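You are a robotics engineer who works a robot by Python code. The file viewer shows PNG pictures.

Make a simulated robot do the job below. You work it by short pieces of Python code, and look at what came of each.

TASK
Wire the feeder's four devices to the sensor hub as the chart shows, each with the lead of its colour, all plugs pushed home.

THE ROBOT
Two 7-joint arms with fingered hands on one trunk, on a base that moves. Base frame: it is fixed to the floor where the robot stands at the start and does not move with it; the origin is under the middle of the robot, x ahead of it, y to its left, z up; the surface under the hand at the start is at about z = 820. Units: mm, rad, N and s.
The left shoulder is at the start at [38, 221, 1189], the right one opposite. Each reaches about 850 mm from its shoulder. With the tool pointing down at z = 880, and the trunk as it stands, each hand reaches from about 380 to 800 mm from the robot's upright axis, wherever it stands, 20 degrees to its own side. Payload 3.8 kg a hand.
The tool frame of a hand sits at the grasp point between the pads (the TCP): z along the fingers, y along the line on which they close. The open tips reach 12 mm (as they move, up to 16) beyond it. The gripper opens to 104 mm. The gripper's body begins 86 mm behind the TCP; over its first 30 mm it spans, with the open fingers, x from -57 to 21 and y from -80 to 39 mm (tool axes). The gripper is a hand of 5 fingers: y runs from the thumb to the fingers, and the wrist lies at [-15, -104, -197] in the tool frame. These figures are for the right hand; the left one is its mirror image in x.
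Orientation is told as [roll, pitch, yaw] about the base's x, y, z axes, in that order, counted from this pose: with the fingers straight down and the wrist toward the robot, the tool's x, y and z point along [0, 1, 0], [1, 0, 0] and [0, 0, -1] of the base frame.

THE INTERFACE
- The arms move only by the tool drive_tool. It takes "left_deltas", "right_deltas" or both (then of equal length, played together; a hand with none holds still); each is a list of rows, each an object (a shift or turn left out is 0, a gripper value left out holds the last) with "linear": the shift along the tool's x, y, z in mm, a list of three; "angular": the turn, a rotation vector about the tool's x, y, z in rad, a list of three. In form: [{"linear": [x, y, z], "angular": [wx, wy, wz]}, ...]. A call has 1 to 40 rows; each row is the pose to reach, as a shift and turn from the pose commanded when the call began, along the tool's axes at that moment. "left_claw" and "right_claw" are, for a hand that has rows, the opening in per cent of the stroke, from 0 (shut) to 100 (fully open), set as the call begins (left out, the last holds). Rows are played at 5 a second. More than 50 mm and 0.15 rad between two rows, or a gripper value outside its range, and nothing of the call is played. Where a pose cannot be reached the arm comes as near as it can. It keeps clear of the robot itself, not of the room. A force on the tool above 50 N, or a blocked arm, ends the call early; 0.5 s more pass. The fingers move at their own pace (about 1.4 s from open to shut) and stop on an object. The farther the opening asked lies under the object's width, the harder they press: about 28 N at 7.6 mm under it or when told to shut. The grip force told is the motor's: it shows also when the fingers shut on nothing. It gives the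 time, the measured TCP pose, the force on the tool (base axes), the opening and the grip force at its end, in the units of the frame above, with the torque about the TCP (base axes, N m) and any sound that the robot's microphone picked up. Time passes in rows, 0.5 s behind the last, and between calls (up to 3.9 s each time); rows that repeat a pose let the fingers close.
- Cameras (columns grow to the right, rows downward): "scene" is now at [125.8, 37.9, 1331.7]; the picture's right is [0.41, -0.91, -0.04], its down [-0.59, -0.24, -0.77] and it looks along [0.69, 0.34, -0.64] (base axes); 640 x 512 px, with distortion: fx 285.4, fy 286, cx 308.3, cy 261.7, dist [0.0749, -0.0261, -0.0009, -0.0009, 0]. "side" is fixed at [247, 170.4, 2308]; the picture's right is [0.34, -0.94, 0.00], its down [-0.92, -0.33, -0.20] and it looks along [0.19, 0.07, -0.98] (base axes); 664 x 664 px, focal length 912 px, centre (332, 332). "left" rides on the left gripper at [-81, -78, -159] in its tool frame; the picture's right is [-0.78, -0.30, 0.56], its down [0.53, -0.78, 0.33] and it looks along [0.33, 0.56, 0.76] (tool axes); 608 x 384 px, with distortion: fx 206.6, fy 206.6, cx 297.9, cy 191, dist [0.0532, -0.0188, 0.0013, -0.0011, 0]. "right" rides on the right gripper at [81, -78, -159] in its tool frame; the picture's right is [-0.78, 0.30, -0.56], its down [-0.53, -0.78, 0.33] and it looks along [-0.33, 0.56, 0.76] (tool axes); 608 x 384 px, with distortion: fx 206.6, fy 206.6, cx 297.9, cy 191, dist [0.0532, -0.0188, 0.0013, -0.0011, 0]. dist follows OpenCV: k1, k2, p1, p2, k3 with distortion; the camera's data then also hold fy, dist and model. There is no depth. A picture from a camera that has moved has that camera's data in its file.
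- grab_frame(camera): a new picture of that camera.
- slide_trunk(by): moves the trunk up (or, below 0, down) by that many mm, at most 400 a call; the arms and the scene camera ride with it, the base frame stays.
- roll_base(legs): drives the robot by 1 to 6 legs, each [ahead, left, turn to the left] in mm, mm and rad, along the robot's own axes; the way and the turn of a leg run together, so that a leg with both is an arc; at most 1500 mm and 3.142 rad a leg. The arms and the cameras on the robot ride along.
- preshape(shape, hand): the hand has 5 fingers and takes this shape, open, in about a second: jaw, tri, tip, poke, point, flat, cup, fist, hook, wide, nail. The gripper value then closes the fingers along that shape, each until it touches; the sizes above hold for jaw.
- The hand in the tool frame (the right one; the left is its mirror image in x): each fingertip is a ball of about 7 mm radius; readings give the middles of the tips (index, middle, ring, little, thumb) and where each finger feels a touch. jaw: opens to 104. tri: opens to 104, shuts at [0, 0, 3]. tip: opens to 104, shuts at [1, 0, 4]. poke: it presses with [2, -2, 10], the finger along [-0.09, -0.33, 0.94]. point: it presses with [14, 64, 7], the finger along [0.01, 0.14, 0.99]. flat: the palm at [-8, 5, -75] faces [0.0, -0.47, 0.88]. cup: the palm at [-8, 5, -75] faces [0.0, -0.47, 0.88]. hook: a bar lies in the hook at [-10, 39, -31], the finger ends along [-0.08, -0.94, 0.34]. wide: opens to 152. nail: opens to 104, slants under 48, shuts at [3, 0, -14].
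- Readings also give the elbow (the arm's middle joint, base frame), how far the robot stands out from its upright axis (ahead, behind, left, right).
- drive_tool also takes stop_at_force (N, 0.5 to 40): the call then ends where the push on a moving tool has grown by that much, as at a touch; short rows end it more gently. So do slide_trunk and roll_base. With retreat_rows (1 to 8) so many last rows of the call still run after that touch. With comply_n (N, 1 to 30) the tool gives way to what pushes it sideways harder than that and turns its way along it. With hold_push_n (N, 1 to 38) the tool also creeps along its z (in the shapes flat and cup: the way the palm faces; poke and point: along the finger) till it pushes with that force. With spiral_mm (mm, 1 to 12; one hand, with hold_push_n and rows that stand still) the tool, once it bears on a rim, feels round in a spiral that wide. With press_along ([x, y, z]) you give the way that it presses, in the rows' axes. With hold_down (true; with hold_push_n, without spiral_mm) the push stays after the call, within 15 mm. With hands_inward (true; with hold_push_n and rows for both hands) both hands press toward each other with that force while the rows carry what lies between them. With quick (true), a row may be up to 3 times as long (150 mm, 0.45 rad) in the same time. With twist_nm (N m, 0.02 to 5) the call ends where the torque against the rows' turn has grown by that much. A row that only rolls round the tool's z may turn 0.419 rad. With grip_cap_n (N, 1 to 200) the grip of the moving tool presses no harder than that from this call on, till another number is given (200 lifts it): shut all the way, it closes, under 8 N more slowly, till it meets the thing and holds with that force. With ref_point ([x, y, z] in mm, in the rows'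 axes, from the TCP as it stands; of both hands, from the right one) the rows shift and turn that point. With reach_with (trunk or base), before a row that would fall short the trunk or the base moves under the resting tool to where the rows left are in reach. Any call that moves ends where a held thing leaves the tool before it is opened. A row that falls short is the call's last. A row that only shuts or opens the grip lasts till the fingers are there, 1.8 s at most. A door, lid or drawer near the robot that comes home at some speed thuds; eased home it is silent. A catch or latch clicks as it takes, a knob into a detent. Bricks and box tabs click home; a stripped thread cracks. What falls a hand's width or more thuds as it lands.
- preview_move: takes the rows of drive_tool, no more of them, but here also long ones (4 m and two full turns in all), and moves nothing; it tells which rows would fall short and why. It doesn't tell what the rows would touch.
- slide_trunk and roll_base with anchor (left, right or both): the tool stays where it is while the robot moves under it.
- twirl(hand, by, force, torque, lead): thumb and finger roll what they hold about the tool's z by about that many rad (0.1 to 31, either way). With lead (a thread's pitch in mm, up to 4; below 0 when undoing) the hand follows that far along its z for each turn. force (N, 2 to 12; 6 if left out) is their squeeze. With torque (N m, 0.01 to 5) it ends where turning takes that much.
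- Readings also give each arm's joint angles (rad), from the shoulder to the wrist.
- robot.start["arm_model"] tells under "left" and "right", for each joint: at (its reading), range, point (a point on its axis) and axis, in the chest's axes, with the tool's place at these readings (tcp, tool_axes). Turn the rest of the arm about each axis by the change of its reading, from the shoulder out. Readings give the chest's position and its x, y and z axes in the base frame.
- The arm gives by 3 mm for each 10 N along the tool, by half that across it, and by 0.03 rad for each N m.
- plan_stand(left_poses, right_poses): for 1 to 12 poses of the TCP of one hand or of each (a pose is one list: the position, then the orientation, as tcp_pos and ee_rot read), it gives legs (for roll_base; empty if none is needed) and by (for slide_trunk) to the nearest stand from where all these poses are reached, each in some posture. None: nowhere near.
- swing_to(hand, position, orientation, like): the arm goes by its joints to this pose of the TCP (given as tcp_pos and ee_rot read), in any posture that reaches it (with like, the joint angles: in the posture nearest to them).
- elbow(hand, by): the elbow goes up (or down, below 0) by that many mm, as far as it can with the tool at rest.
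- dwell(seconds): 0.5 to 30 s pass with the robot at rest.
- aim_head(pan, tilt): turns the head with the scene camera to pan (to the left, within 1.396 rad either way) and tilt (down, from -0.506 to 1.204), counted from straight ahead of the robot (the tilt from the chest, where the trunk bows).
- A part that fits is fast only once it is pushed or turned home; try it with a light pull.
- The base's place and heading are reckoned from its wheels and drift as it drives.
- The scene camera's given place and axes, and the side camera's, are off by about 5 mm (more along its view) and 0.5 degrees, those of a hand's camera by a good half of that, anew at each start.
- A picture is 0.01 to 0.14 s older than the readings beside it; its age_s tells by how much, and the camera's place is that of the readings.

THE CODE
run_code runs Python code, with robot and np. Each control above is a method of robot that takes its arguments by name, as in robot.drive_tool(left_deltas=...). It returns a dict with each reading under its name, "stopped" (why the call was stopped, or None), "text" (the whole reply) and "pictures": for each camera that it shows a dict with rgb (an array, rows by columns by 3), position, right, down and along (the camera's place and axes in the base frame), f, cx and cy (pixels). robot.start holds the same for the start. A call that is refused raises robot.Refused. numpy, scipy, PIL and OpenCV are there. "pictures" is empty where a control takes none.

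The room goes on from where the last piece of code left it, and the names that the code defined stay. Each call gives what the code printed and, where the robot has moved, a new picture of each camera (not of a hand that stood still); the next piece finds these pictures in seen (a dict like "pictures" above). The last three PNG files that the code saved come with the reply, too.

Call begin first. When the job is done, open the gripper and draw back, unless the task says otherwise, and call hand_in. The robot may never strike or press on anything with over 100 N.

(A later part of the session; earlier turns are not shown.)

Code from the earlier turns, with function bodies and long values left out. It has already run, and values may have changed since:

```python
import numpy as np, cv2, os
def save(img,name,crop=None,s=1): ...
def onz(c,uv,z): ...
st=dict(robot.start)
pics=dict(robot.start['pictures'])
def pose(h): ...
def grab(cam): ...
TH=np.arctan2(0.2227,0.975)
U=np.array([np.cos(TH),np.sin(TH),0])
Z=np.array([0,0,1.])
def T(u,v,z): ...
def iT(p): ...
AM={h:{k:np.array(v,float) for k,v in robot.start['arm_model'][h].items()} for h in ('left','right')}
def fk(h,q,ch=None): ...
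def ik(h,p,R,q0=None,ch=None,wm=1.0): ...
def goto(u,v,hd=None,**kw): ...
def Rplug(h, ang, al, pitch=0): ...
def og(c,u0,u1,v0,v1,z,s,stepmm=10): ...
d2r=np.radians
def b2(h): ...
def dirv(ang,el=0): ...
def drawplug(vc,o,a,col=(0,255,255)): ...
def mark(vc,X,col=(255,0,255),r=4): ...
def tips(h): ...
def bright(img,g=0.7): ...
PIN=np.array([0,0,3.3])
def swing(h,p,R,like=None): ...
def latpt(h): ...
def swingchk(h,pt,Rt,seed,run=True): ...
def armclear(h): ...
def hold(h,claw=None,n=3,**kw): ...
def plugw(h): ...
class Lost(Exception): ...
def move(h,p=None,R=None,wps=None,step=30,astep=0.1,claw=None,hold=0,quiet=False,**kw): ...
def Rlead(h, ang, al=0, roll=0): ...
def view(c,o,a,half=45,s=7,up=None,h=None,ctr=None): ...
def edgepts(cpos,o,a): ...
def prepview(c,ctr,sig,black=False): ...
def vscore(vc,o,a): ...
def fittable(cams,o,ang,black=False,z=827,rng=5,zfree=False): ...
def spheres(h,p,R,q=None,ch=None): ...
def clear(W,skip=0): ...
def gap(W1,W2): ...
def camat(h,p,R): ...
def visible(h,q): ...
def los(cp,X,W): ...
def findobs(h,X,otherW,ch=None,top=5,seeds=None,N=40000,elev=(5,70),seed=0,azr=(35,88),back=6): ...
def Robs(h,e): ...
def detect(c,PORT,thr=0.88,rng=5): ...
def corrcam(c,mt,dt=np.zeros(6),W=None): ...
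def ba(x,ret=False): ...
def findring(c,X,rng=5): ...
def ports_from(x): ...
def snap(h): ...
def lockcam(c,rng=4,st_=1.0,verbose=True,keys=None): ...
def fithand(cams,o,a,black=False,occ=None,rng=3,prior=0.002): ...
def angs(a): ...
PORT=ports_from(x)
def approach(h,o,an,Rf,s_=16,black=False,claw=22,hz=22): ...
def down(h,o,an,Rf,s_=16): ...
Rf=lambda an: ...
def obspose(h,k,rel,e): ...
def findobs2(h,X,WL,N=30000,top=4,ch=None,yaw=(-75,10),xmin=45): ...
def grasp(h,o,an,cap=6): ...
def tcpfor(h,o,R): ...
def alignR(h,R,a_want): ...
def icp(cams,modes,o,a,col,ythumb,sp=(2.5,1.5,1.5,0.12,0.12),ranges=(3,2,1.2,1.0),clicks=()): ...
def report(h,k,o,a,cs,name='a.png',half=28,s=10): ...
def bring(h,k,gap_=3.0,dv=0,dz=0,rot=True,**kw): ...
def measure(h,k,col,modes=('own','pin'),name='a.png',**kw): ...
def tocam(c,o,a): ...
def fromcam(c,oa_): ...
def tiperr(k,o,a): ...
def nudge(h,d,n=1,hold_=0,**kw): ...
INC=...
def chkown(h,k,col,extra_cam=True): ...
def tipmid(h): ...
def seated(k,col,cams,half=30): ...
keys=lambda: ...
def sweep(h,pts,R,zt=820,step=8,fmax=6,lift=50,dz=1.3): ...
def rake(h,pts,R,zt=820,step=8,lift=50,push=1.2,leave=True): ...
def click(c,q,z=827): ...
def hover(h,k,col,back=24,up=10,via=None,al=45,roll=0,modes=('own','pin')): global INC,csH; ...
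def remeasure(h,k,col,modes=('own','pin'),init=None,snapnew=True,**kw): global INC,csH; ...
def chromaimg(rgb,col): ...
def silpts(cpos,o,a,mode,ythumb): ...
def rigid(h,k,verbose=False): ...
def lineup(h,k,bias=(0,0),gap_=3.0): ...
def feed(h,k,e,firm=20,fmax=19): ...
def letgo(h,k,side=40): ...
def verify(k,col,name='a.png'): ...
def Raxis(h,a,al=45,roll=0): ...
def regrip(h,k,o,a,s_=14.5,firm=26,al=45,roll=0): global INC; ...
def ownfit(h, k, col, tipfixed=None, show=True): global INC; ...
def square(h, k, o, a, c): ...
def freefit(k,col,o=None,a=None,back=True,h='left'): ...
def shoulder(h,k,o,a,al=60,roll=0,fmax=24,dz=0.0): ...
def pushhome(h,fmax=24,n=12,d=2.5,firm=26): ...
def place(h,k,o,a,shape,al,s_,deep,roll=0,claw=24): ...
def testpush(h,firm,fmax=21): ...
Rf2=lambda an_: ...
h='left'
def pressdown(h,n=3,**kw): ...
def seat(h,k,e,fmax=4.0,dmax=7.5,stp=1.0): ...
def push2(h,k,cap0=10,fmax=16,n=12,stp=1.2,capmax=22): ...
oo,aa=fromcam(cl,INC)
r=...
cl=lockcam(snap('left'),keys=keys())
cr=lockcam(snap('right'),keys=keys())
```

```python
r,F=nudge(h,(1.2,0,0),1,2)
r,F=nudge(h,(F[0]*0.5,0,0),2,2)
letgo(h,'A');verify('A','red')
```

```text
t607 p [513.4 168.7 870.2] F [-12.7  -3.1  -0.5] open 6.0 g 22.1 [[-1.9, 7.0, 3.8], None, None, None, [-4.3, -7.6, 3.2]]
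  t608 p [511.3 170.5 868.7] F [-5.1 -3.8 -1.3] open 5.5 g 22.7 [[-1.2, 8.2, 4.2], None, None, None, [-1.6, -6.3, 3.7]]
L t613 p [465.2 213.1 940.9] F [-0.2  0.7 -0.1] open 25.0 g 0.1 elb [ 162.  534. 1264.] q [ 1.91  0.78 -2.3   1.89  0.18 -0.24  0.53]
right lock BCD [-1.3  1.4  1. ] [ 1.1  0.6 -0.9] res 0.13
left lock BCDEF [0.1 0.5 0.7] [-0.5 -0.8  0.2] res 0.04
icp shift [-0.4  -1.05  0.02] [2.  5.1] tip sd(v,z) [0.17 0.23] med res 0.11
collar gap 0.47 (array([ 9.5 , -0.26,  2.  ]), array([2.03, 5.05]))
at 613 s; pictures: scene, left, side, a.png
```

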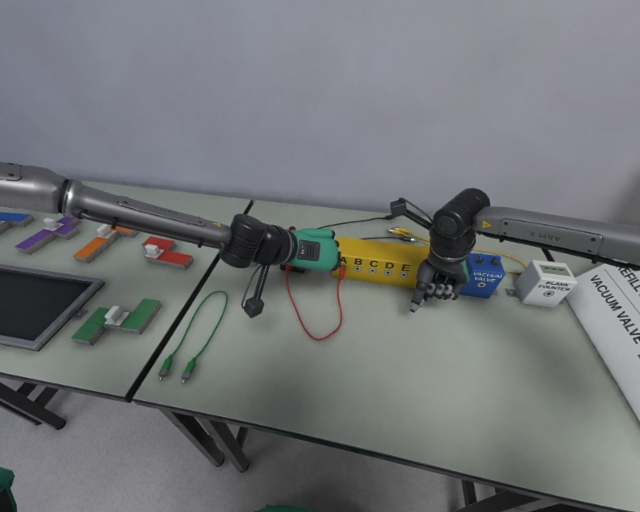

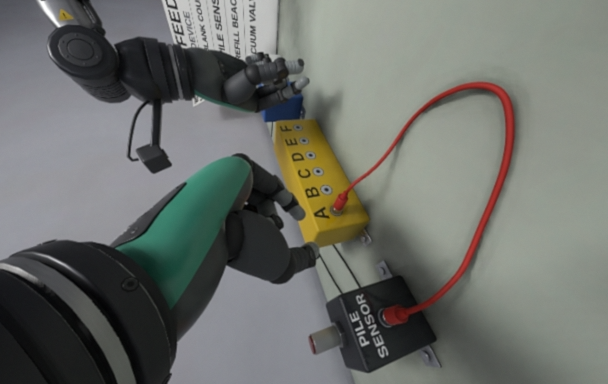

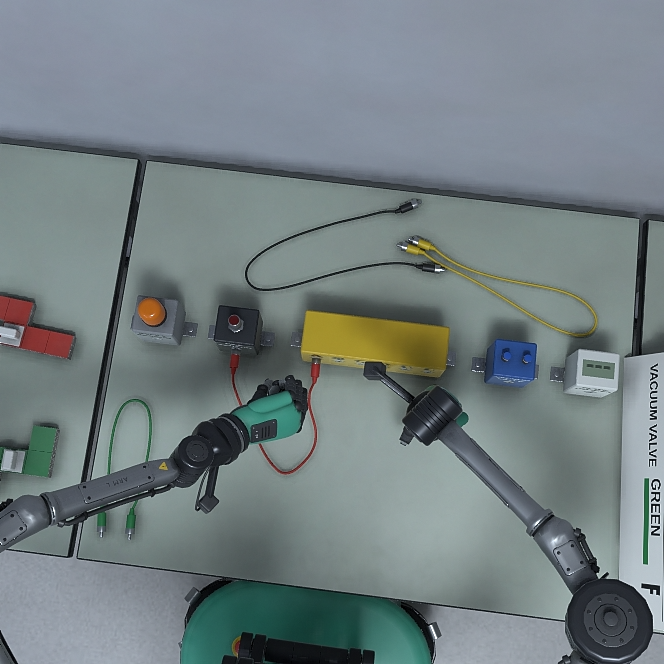

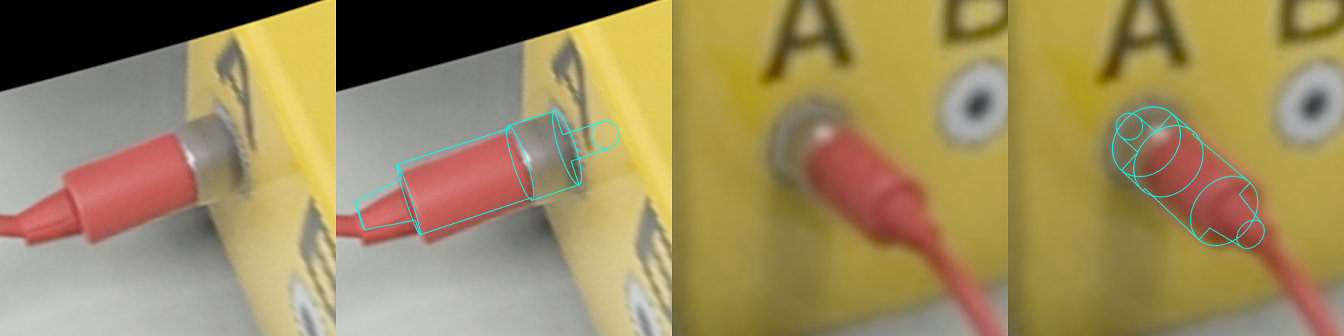

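```python
pics.update(seen)
cside=pics['side']
save(og(cside,160,600,-360,520,824,1.5,50),'a.png')
print(AM['left']['range'].round(2).tolist())
for al in (0,20,45):
  for seed in ([1.91,0.78,-2.3,1.89,0.18,-0.24,0.53],[0.8,0.8,-1.1,1.7,0,0,-0.2],[0.8,0.8,-1.1,1.7,0,0,2]):
    q=np.array(seed);out=[]
    for (u,v,z,ps) in [(400,0,870,0),(330,60,890,-45),(280,200,900,-90),(260,340,900,-135),(232,423,860,-180),(232,423,830,-180)]:
        R=Rplug('left',d2r(ps),d2r(al));q,ep,er,mg=ik('left',T(u,v,z),R,q);out.append((round(ep),round(mg,2)))
    print(al,out,q.round(2),iT(fk('left',q)[2][3]).round())
```

```text
[[-1.15, 2.97], [-0.4, 2.57], [-2.57, 2.57], [0.03, 2.51], [-2.86, 2.86], [-2.01, 2.01], [-3.0, 3.0]]
0 [(0, np.float64(0.41)), (0, np.float64(0.62)), (0, np.float64(0.43)), (0, np.float64(0.29)), (0, np.float64(0.22)), (0, np.float64(0.26))] [ 1.46  1.06 -2.04  2.18 -2.23  1.75 -0.3 ] [ 100.  586. 1179.]
0 [(0, np.float64(0.54)), (0, np.float64(0.6)), (0, np.float64(0.34)), (0, np.float64(0.21)), (31, np.float64(0.0)), (27, np.float64(0.0))] [ 1.86  0.68 -2.57  2.22  1.12 -1.5  -3.  ] [ 176.  515. 1251.]
0 [(0, np.float64(0.56)), (0, np.float64(0.63)), (0, np.float64(0.43)), (0, np.float64(0.29)), (0, np.float64(0.22)), (0, np.float64(0.26))] [ 1.46  1.06 -2.04  2.18 -2.23  1.75 -0.3 ] [ 100.  586. 1179.]
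20 [(0, np.float64(0.66)), (0, np.float64(0.87)), (0, np.float64(0.4)), (12, np.float64(0.0)), (72, np.float64(0.0)), (69, np.float64(0.0))] [ 1.85  0.52 -2.57  2.19  1.37 -1.48 -3.  ] [ 200.  476. 1253.]
20 [(0, np.float64(0.66)), (0, np.float64(0.82)), (0, np.float64(0.4)), (12, np.float64(0.0)), (72, np.float64(0.0)), (69, np.float64(0.0))] [ 1.85  0.52 -2.57  2.19  1.37 -1.48 -3.  ] [ 200.  476. 1253.]
20 [(0, np.float64(0.07)), (0, np.float64(0.56)), (0, np.float64(0.54)), (0, np.float64(0.25)), (0, np.float64(0.22)), (0, np.float64(0.25))] [ 1.58  0.9  -2.12  1.94 -1.86  1.76 -0.56] [ 140.  557. 1195.]
45 [(0, np.float64(0.74)), (0, np.float64(0.71)), (0, np.float64(0.3)), (60, np.float64(0.0)), (139, np.float64(0.0)), (140, np.float64(0.0))] [ 1.43  0.67 -2.04  2.1   1.6  -2.01 -3.  ] [ 177.  505. 1159.]
45 [(0, np.float64(0.7)), (0, np.float64(0.71)), (0, np.float64(0.31)), (60, np.float64(0.0)), (139, np.float64(0.0)), (140, np.float64(0.0))] [ 1.43  0.67 -2.04  2.1   1.6  -2.01 -3.  ] [ 177.  505. 1159.]
45 [(0, np.float64(0.74)), (0, np.float64(0.71)), (0, np.float64(0.31)), (60, np.float64(0.0)), (139, np.float64(0.0)), (140, np.float64(0.0))] [ 1.43  0.67 -2.04  2.1   1.6  -2.01 -3.  ] [ 177.  505. 1159.]
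at 613 s; pictures: a.png
```

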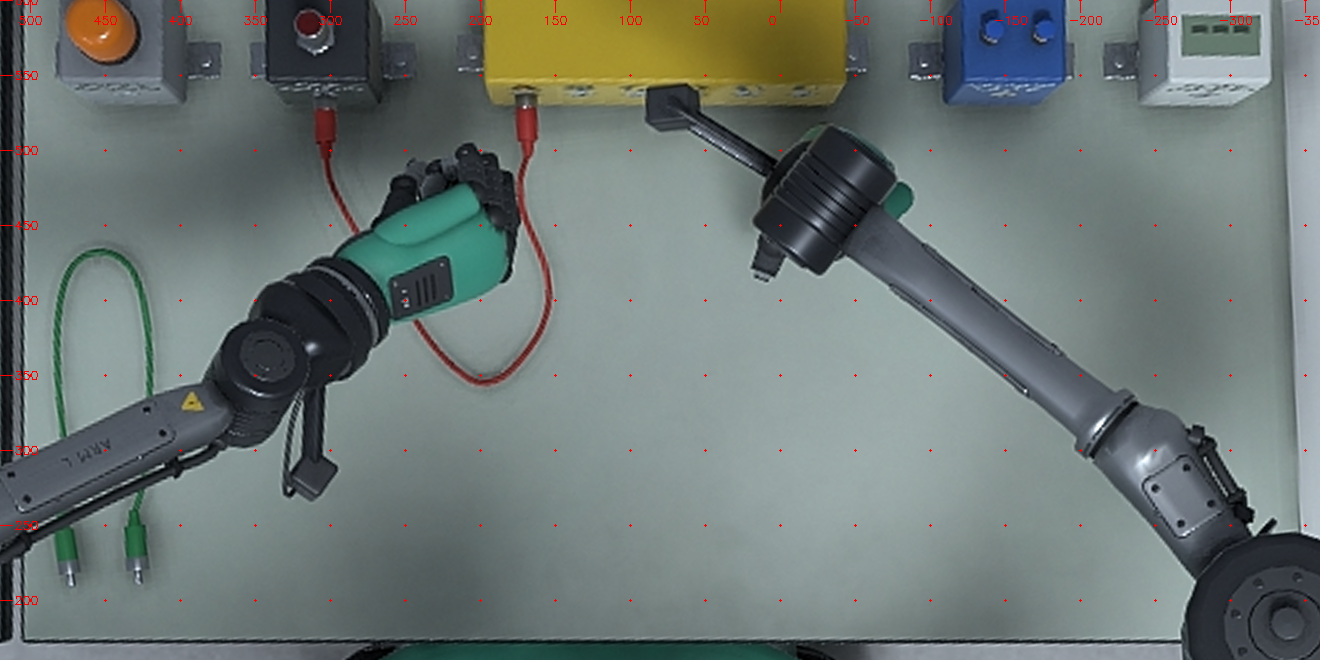

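```python
p,R=pose('right')
move('right',wps=[(p+Z*90-U*20,None),(T(420,-200,1010),None)],step=30)
Rrev=lambda an_:Rplug('left',an_-np.pi,d2r(25))
o=T(216,425,827);an=d2r(181)
g=o-dirv(an)*16
wps=[(T(400,300,960),Rplug('left',0,d2r(38))),(T(280,410,920),Rrev(an)),(g+Z*30-Rrev(an)@PIN,Rrev(an))]
q=None
for p_,R_ in wps:
    q,ep,er,mg=ik('left',p_,R_,q);W=spheres('left',p_,R_,q);print(q.round(2),round(ep,1),round(mg,2),clear(W))
path=[(240,415,880,10),(265,370,900,50),(270,280,900,85),(275,150,900,90),(300,40,890,105),(360,-20,870,125)]
for u,v,z,ps in path:
    R_=Rplug('left',d2r(ps),d2r(25));q,ep,er,mg=ik('left',T(u,v,z),R_,q);W=spheres('left',T(u,v,z),R_,q);print(q.round(2),round(ep,1),round(mg,2),clear(W),iT(fk('left',q)[2][3]).round(),gap(W,spheres('right',*pose('right'),np.array(st['right_joint angles']))))
move('left',wps=wps,step=25,astep=0.1,hold=2,claw=22)
cl=snap('left');o,an=fittable([cl],o,an,rng=8);o,an=fittable([cl],o,an,rng=3)
save(view(cl,o,dirv(an),h='left')['rgb'],'a.png')
```

```text
R t616 p [ 420.8 -198.8 1011.6] F [-0.  -1.1 -0.2] open 21.9 g 0.0 elb [ 115. -331. 1245.] q [ 1.8   1.02 -1.75  1.52 -1.63  1.49 -2.1 ]
[ 1.3   1.28 -1.5   2.07  1.5  -0.51 -1.09] 0.0 0.44 (129, 'table')
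[ 0.98  1.72 -1.34  2.19  2.06 -0.59 -1.63] 0.0 0.33 (88, 'table')
[ 1.03  1.77 -1.63  2.19  2.17 -0.45 -1.93] 0.0 0.32 (28, 'table')
[ 0.85  1.8  -1.44  2.29  1.92 -0.32 -1.51] 0.0 0.22 (48, 'table') [ -85.  635. 1253.] 575
[-0.63  2.57 -0.13  2.51  2.86  0.78 -1.19] 5.9 0.0 (68, 'table') [ 118.  506. 1390.] 504
[-1.15  2.1   0.26  2.51  2.86  1.26 -1.3 ] 79.5 0.0 (68, 'table') [  93.  593. 1248.] 365
[-1.15  2.4   0.3   2.51  2.86  1.26 -0.97] 126.1 0.0 (68, 'table') [ 157.  535. 1272.] 252
[-1.15  2.57  0.35  2.41  2.86  1.14 -0.58] 180.6 0.0 (58, 'table') [ 185.  495. 1283.] 129
[-1.15  2.57  0.4   2.17  2.86  0.74 -0.13] 223.3 0.0 (38, 'table') [ 185.  494. 1283.] 6
L t620 p [228.  422.9 859.1] F [-0.7  0.4 -0.4] open 25.0 g 0.1 elb [-112.  630. 1204.] q [ 1.68  1.83 -2.21  2.2   1.94 -0.56 -1.78]
fit [216.2 424.7 827. ] ang 185.9 score 0.71 shift [0.13 1.01 1.72]
fit [216.2 424.7 827. ] ang 186.0 score 0.71 shift [-0.   -0.03  0.04]
at 620 s; pictures: scene, right, left, side, a.png
```

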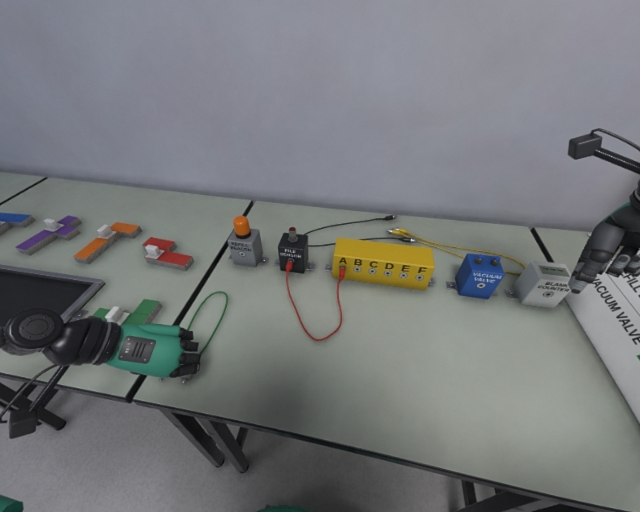

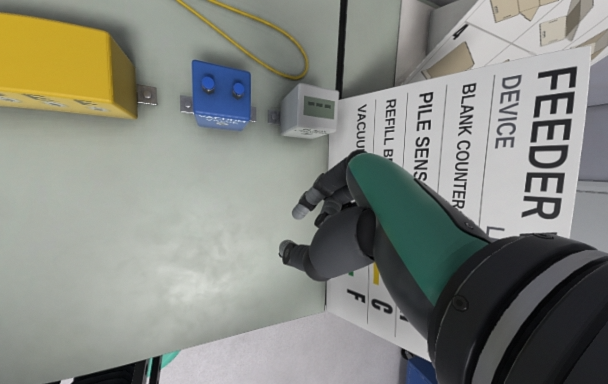

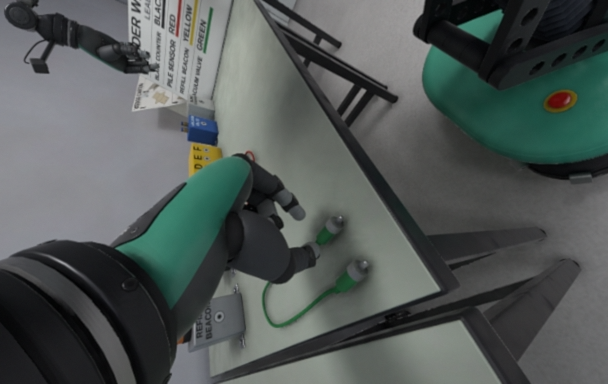

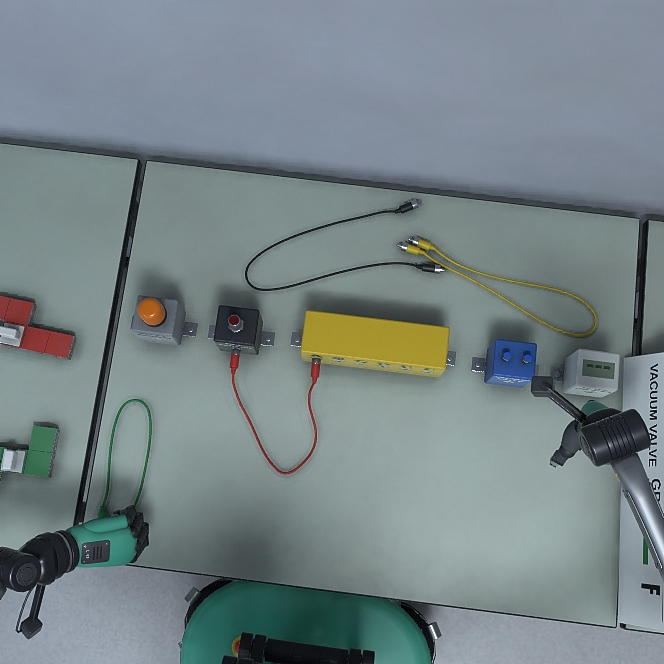

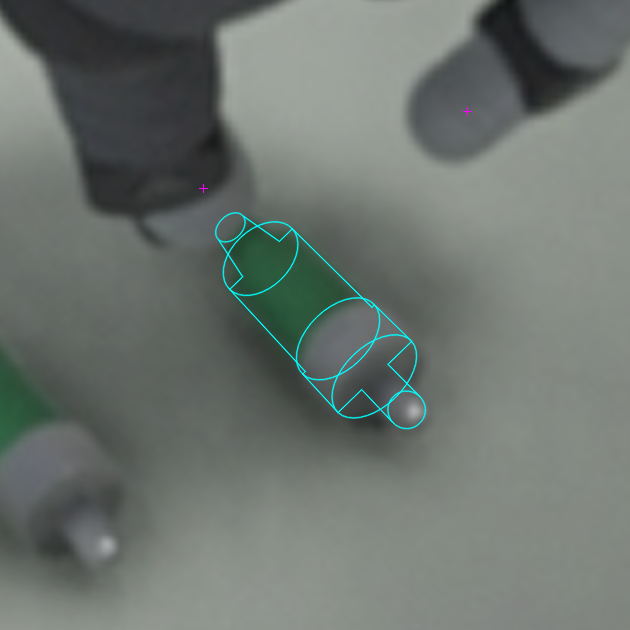

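```python
p,R=pose('left');move('left',p+Z*30,None,quiet=True)
goto(-260,120,anchor='left');b2('left');b2('right')
q=None
path=[(232,425,832,6),(240,415,880,10),(265,370,900,50),(270,280,900,85),(275,150,900,90),(300,40,890,105),(360,-20,870,120)]
for u,v,z,ps in path:
    R_=Rplug('left',d2r(ps),d2r(25));q,ep,er,mg=ik('left',T(u,v,z),R_,q);W=spheres('left',T(u,v,z),R_,q);print(q.round(2),round(ep,1),round(mg,2),clear(W),iT(fk('left',q)[2][3]).round(),gap(W,spheres('right',*pose('right'),np.array(st['right_joint angles']))))
```

```text
> stops so far: 1
base [-263.16  118.78    0.  ] 0.227
L t625 p [229.5 424.7 890.2] F [ 0.6  0.1 -0.1] open 25.0 g 0.1 elb [-128.  618. 1215.] q [ 1.64  1.29 -2.    1.69  2.27 -0.64 -1.79]
R t625 p [ 247.6 -198.8 1009.1] F [-0.1  0.3  0.3] open 21.9 g 0.0 elb [ -57. -332. 1247.] q [ 1.79  1.02 -1.75  1.52 -1.63  1.49 -2.1 ]
[ 0.9   1.24 -1.28  1.62  2.   -0.62 -1.68] 0.0 0.86 (0, 'table') [-136.  611. 1149.] 557
[ 0.61  1.21 -0.8   1.73  1.7  -0.75 -1.37] 0.0 0.78 (48, 'table') [-152.  610. 1130.] 525
[ 0.75  1.07 -0.95  1.95  0.65 -0.92  0.08] 0.0 0.57 (68, 'table') [-117.  588. 1109.] 453
[ 0.86  0.57 -1.05  1.79  0.2  -1.58  0.7 ] 0.0 0.43 (68, 'table') [ -38.  481. 1052.] 286
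[ 1.41  0.22 -1.69  1.47  0.62 -1.58  1.2 ] 0.0 0.43 (68, 'table') [  51.  379. 1154.] 158
[ 1.32 -0.4  -1.57  0.56  0.56 -1.56  1.17] 4.2 0.0 (58, 'table') [  13.  203. 1143.] 32
[ 1.33 -0.4  -1.57  0.52  0.62 -1.51  1.37] 80.2 0.0 (38, 'table') [  14.  203. 1146.] 27
at 625 s; pictures: scene, right, left, side
```

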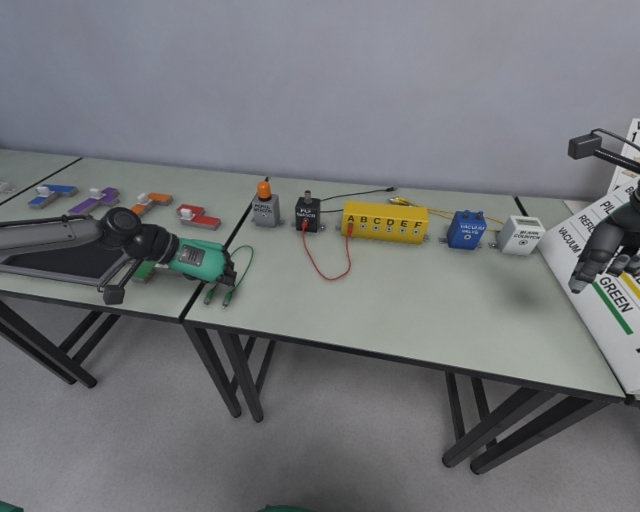

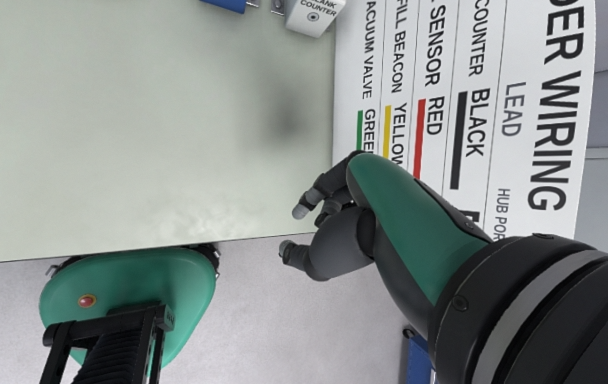

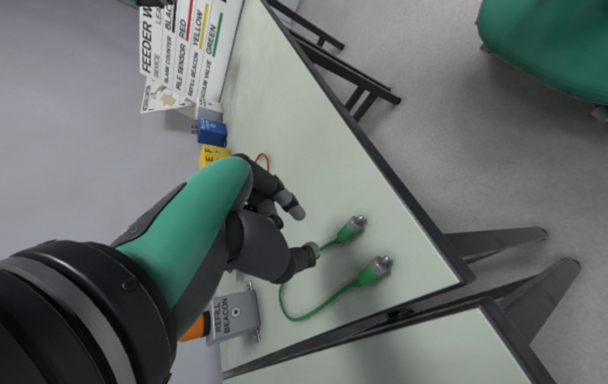

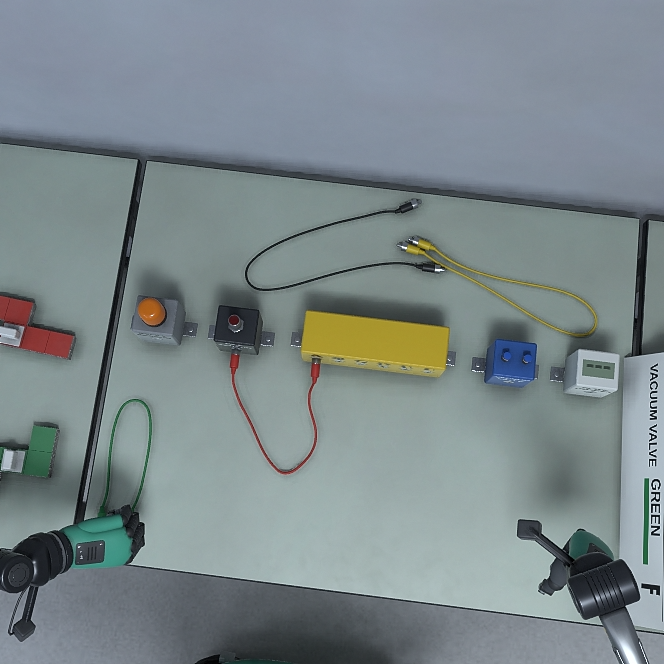

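```python
move('right',T(170,-110,1150),None,step=30)
o,an,c=approach('left',o,an,Rrev,16)
c=down('left',o,an,Rrev,16)
save(view(c,o,dirv(an),h='left')['rgb'],'a.png')
```

```text
R t626 p [ 170.3 -109.  1152.1] F [-1.1 -0.4  0.1] open 21.9 g 0.2 elb [ -65. -329. 1288.] q [ 2.05  1.01 -1.62  1.81 -1.44  1.81 -1.8 ]
fit [216.6 426.7 827. ] ang 180.3 score 0.63 shift [ 0.43  0.54 -1.99]
STOPPED: stopped in row 6 (left hand): the force on the tool changed by as much as was asked; the commanded pose now lies on the row's line, as far along as the tool got
L t631 p [231.8 427.2 832.5] F [-0.2  0.  -0.3] open 24.4 g 0.0 elb [-108.  606. 1188.] q [ 1.45  1.21 -1.94  1.56  2.42 -0.57 -2.02]
 touch [None, None, None, None, [-3.5, -23.6, 12.5]] tips [array([232.5, 409.2, 829.6]), array([232.8, 447.3, 830.1])] want [232.6 426.8 827. ]
at 631 s; pictures: scene, right, left, side, a.png
```

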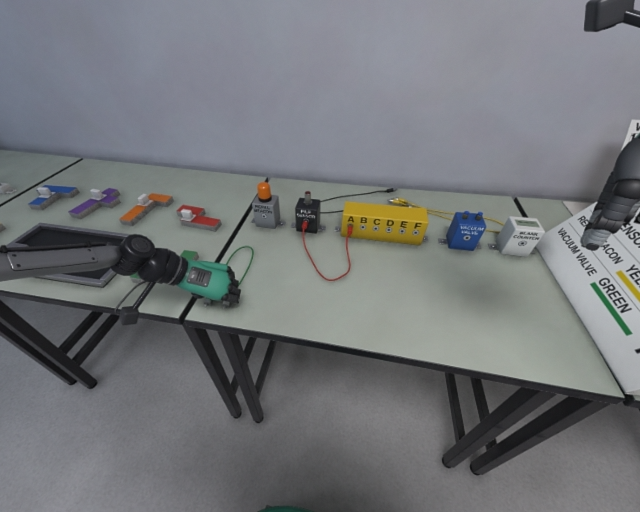

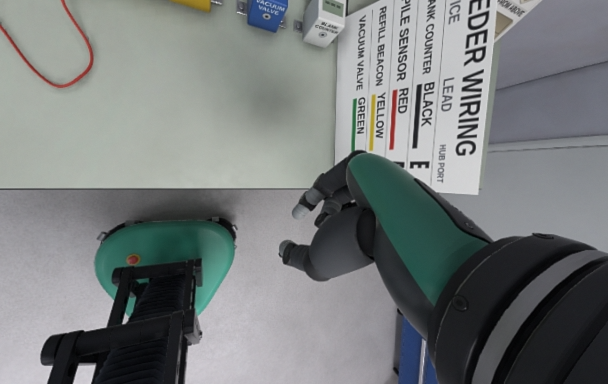

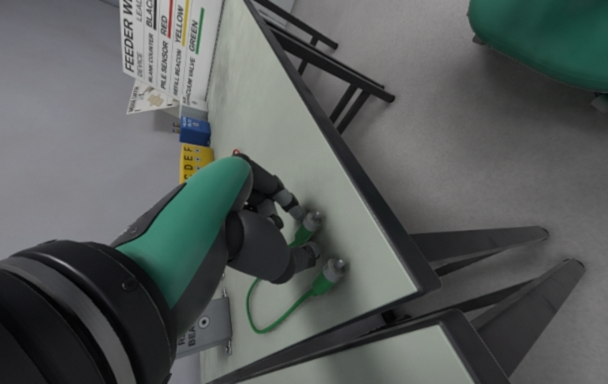

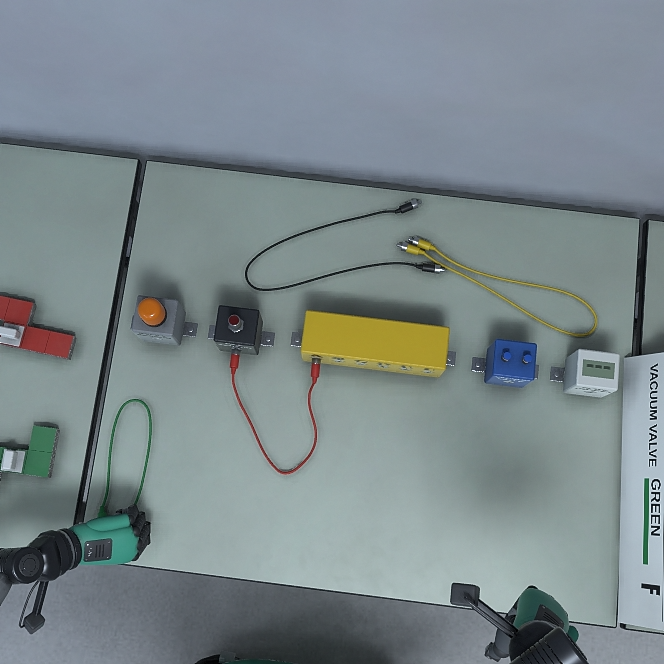

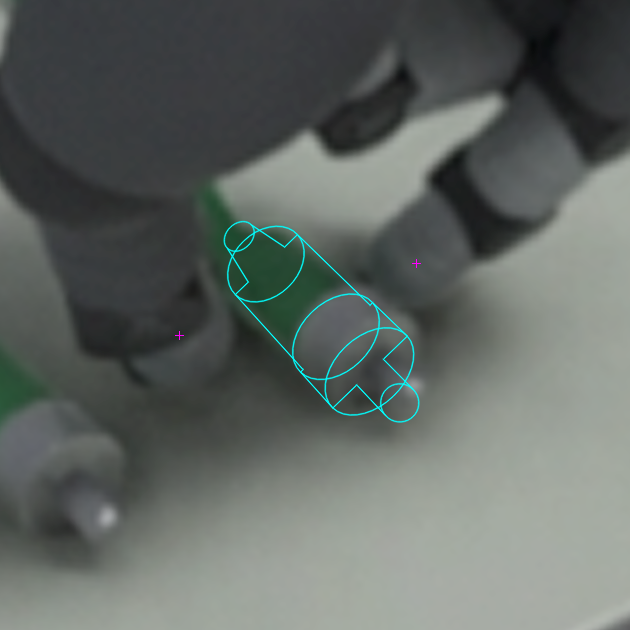

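```python
h='left'
pressdown(h,3);grasp(h,o,an,6)
p,R=pose(h)
wps=[(p+Z*10,None)]+[(T(u,v,z),Rplug('left',d2r(ps),d2r(25))) for u,v,z,ps in [(245,415,880,12),(275,375,910,50),(290,300,920,85)]]
move(h,wps=wps,step=18,astep=0.1)
```

```text
L t632 p [231.4 427.4 832.3] F [-0.7  0.7  3.7] open 23.8 g 0.0 elb [-108.  606. 1188.] q [ 1.44  1.21 -1.94  1.56  2.42 -0.57 -2.02]
 tips [array([232.8, 408.7, 827.9]), array([233.2, 446.6, 829.4])]
grasp s=16.2 open 10.0 g 5.6 [[-2.2, 9.9, 7.7], None, None, None, [-1.2, -6.0, 4.3]]
STOPPED: stopped in row 17 (left hand): the held thing left the tool; the commanded pose is now the measured one
  ! heard: thud, thud
L t637 p [284.4 337.2 915.2] F [-0.4  0.9 -1. ] open 0.2 g 0.9 elb [ -28.  556. 1203.] q [ 1.61  0.9  -1.88  1.89  0.63 -1.05  0.83]
Traceback (most recent call last):
  File "code121", line 5, in <module>
    move(h,wps=wps,step=18,astep=0.1)
    ~~~~^^^^^^^^^^^^^^^^^^^^^^^^^^^^^
  File "code58", line 18, in move
    if r['stopped'] and 'left the tool' in r['stopped']: b2(h);raise Lost()
                                                               ^^^^^^^^^^^^
Lost
at 637 s; pictures: scene, left, side
```

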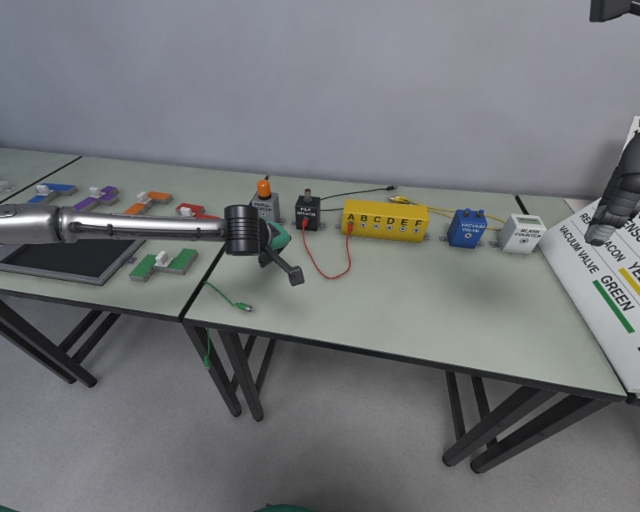

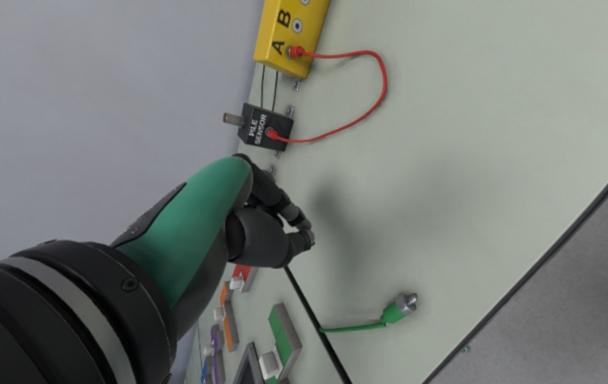

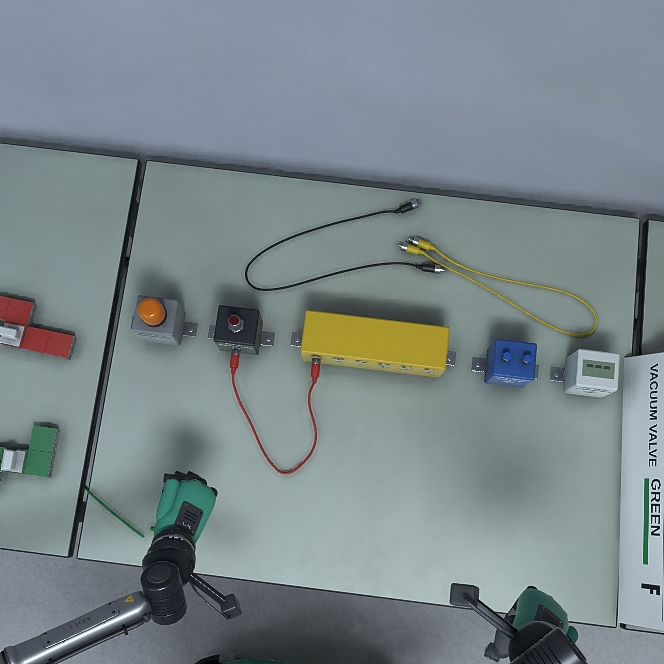

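```python
pics.update(seen)
cs=grab('scene');cside=grab('side');cl=snap('left')
save(bright(cs['rgb'],0.7),'a.png',(150,250,310,430),7)
save(og(cside,120,420,330,600,822,4,20),'b.png')
save(cl['rgb'],'c.png',(260,230,560,384),4)
```

```text
at 643 s; pictures: a.png, b.png, c.png
```

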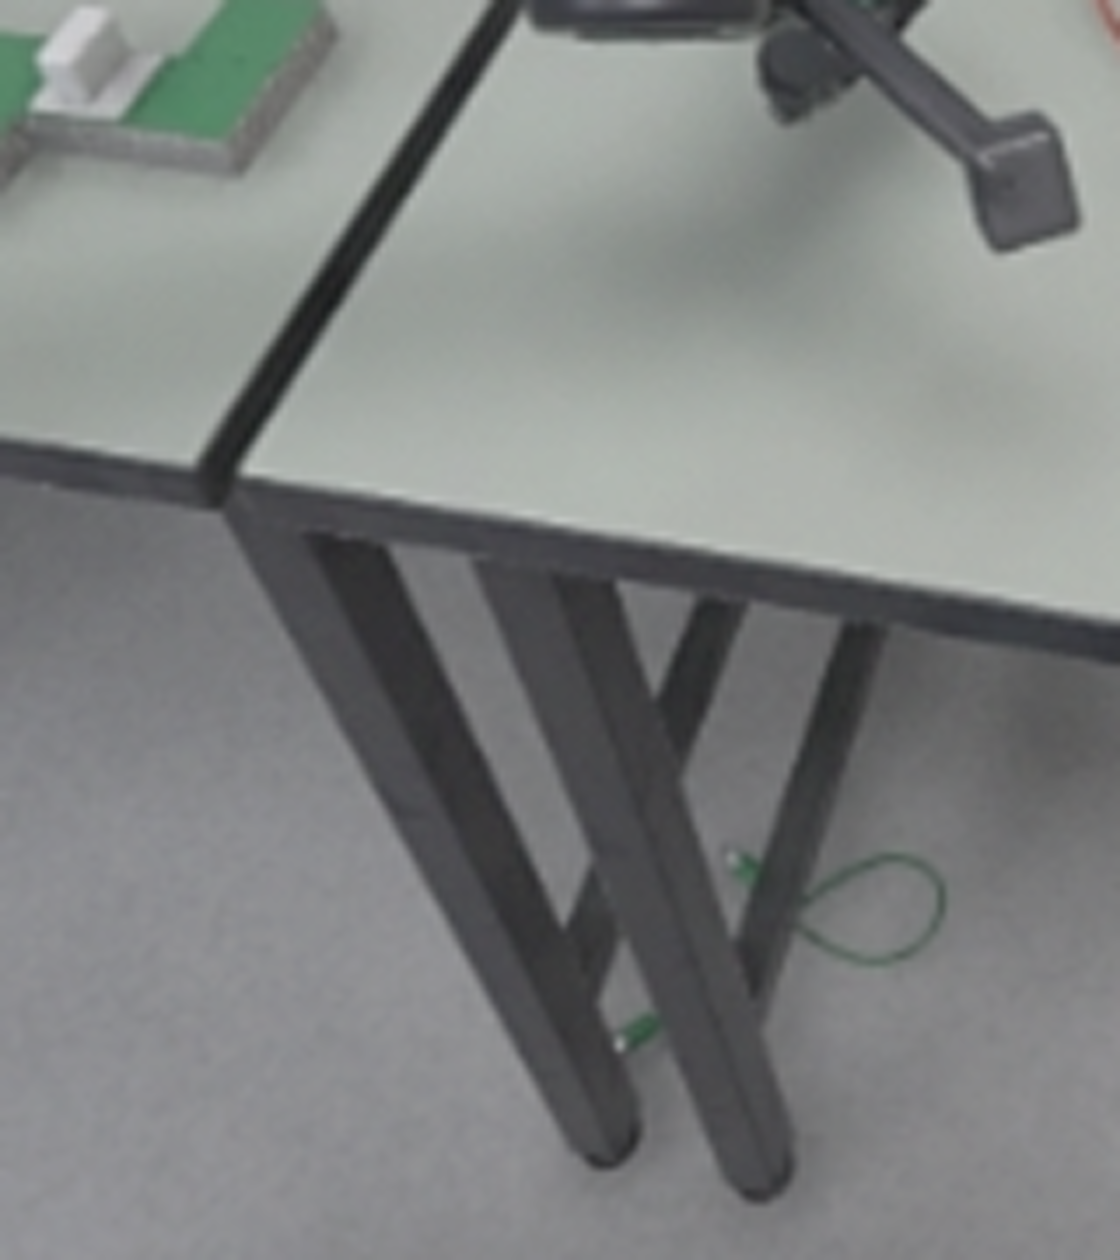

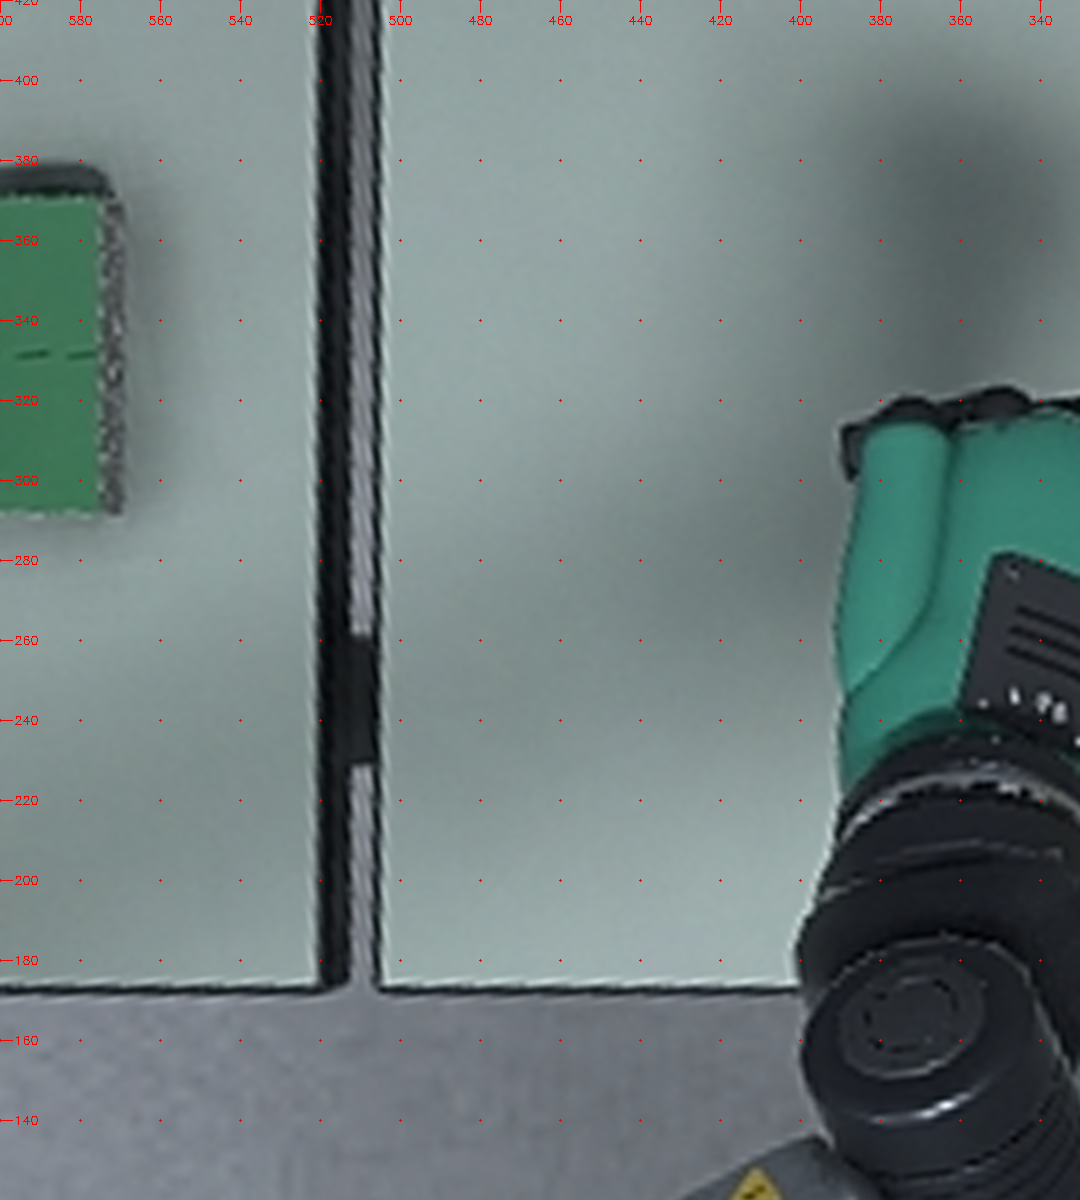

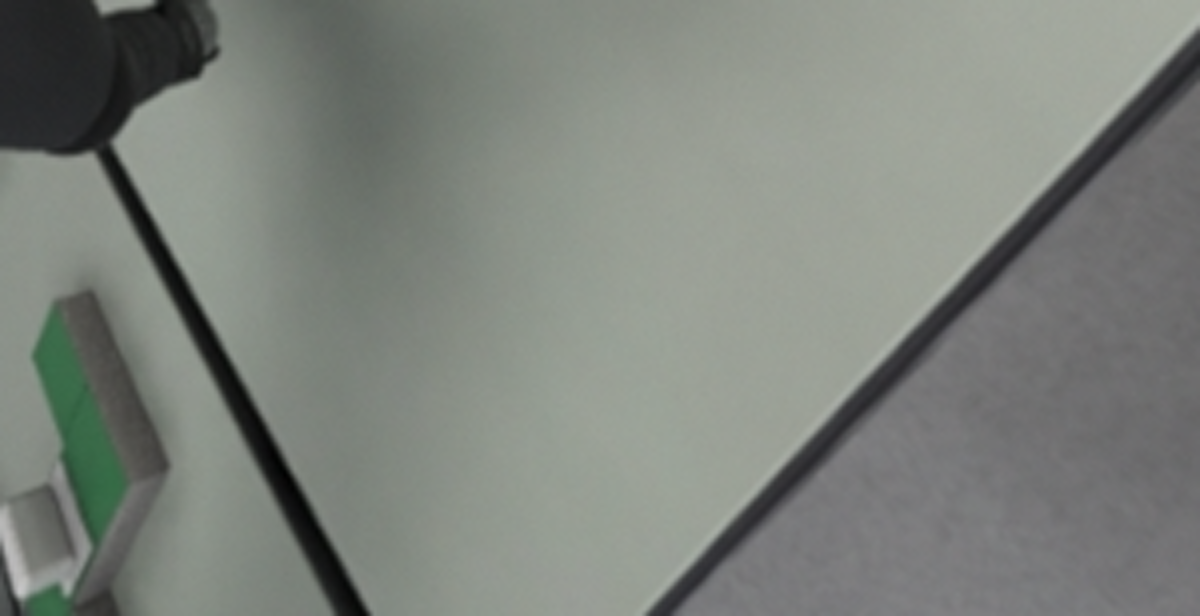

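```python
for n_,px in dict(P1tip=(238.6,399.3),P1rear=(244,396),P2tip=(254.5,372.5),P2rear=(258.5,375),cross=(264,380.5),loopR=(285,379.3),loopN=(275,387.5),loopF=(278,372.3),legL=(236.5,416),legR=(258.5,421)).items():
    print(n_,iT(onz(cs,px,5)).round())
for z in (10,50,100,150,200):
  for (u,v) in ((350,400),):
    for e in ([0,0,TH],[0,-0.5,TH]):
        r=robot.plan_stand(left_poses=[[float(x) for x in T(u,v,z)]+e]);print(z,e,r['text'][:300].replace('\n',' | '))
print(st['trunk travel left (down, up)'],st['chest position'])
```

```text
P1tip [290. 568.   5.]
P1rear [308. 550.   5.]
P2tip [420. 540.   5.]
P2rear [412. 517.   5.]
cross [391. 482.   5.]
loopR [416. 386.   5.]
loopN [370. 422.   5.]
loopF [442. 428.   5.]
legL [224. 551.   5.]
legR [224. 451.   5.]
10 [0, 0, np.float64(0.2245579932335622)] legs: None | by: None
10 [0, -0.5, np.float64(0.2245579932335622)] legs: None | by: None
50 [0, 0, np.float64(0.2245579932335622)] legs: None | by: None
50 [0, -0.5, np.float64(0.2245579932335622)] legs: None | by: None
100 [0, 0, np.float64(0.2245579932335622)] legs: None | by: None
100 [0, -0.5, np.float64(0.2245579932335622)] legs: None | by: None
150 [0, 0, np.float64(0.2245579932335622)] legs: None | by: None
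150 [0, -0.5, np.float64(0.2245579932335622)] legs: None | by: None
200 [0, 0, np.float64(0.2245579932335622)] legs: None | by: None
200 [0, -0.5, np.float64(0.2245579932335622)] legs: None | by: None
[-295.0, 161.0] [-292.3, 59.3, 1223.1]
at 650 s; pictures: scene, side
```

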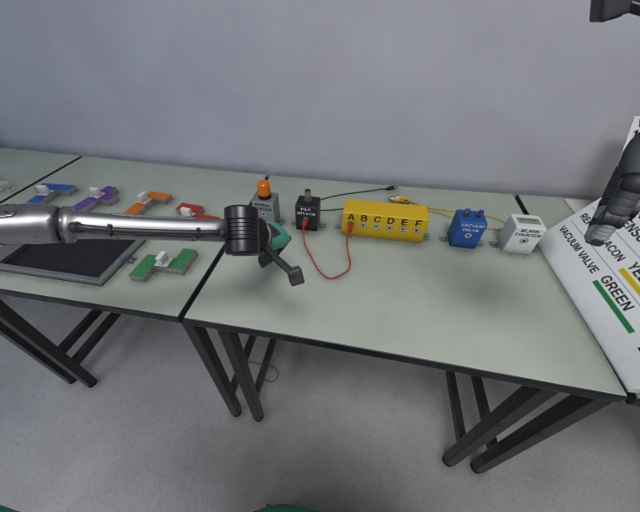

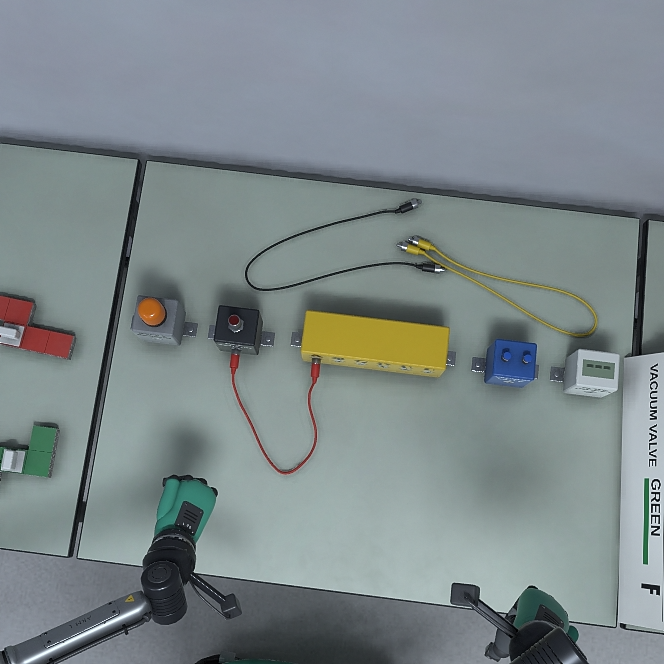

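```python
pts=fk('left',np.array(st['left_joint angles']))[2];tcp=pose('left')[0]
print(pts.round(),np.linalg.norm(pts[3]-pts[1]),np.linalg.norm(pts[5]-pts[3]),np.linalg.norm(tcp-pts[5]))
print({k:np.round(np.array(v,float),3).tolist() for k,v in AM['left'].items()})
for z in (5,40,80,120,160,220,300):
    for e in ([0,0.5,TH],[0,0.3,TH],[0.3,0.5,TH]):
        r=robot.plan_stand(left_poses=[[float(x) for x in T(100,400,z)]+[float(x) for x in e]]);print(z,e,r['text'][:300].replace('\n',' | '))
print(st['clock'])
```

```text
[[-288.  216. 1220.]
 [-303.  284. 1220.]
 [-266.  363. 1218.]
 [-154.  536. 1204.]
 [ -63.  487. 1168.]
 [  88.  338. 1100.]
 [ 123.  351. 1060.]] 293.4814977954202 329.32095732540654 223.82885704575796
{'at': [0.882, 0.915, -0.445, 1.954, 0.876, -1.599, 0.571], 'range': [[-1.152, 2.967], [-0.401, 2.566], [-2.566, 2.566], [0.035, 2.513], [-2.862, 2.862], [-2.007, 2.007], [-3.002, 3.002]], 'point': [[39.7, 152.1, 0.2], [39.7, 221.1, 0.2], [80.9, 290.5, -33.7], [201.9, 444.8, -98.7], [287.1, 406.9, -42.2], [421.1, 286.5, 89.3], [458.3, 286.5, 48.8]], 'axis': [[0.0, -1.0, 0.0], [0.636, 0.0, 0.772], [-0.471, -0.793, 0.388], [0.278, -0.55, -0.787], [-0.601, 0.54, -0.59], [-0.398, -0.842, -0.366], [-0.677, -0.0, 0.736]], 'slides': [0.0, 0.0, 0.0, 0.0, 0.0, 0.0, 0.0], 'tcp': [544.3, 271.5, -96.8], 'tool_axes': [[-0.001, 1.0, -0.0], [0.995, 0.001, 0.097], [0.097, -0.0, -0.995]]}
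5 [0, 0.5, np.float64(0.2245579932335622)] legs: None | by: None
5 [0, 0.3, np.float64(0.2245579932335622)] legs: None | by: None
5 [0.3, 0.5, np.float64(0.2245579932335622)] legs: None | by: None
40 [0, 0.5, np.float64(0.2245579932335622)] legs: None | by: None
40 [0, 0.3, np.float64(0.2245579932335622)] legs: None | by: None
40 [0.3, 0.5, np.float64(0.2245579932335622)] legs: None | by: None
80 [0, 0.5, np.float64(0.2245579932335622)] legs: None | by: None
80 [0, 0.3, np.float64(0.2245579932335622)] legs: None | by: None
80 [0.3, 0.5, np.float64(0.2245579932335622)] legs: None | by: None
120 [0, 0.5, np.float64(0.2245579932335622)] legs: None | by: None
120 [0, 0.3, np.float64(0.2245579932335622)] legs: None | by: None
120 [0.3, 0.5, np.float64(0.2245579932335622)] legs: None | by: None
160 [0, 0.5, np.float64(0.2245579932335622)] legs: None | by: None
160 [0, 0.3, np.float64(0.2245579932335622)] legs: None | by: None
160 [0.3, 0.5, np.float64(0.2245579932335622)] legs: None | by: None
220 [0, 0.5, np.float64(0.2245579932335622)] legs: [[225.0, 0.0, 0.0]] | by: -200.0
220 [0, 0.3, np.float64(0.2245579932335622)] legs: [[150.0, 0.0, 0.0]] | by: -200.0
220 [0.3, 0.5, np.float64(0.2245579932335622)] legs: [[150.0, 0.0, 0.0]] | by: -200.0
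300 [0, 0.5, np.float64(0.2245579932335622)] legs: [[150.0, 0.0, 0.0]] | by: -200.0
300 [0, 0.3, np.float64(0.2245579932335622)] legs: [[75.0, 0.0, 0.0]] | by: -200.0
300 [0.3, 0.5, np.float64(0.2245579932335622)] legs: [[150.0, 0.0, 0.0]] | by: -200.0
637.1
at 651 s; pictures: scene, side
```

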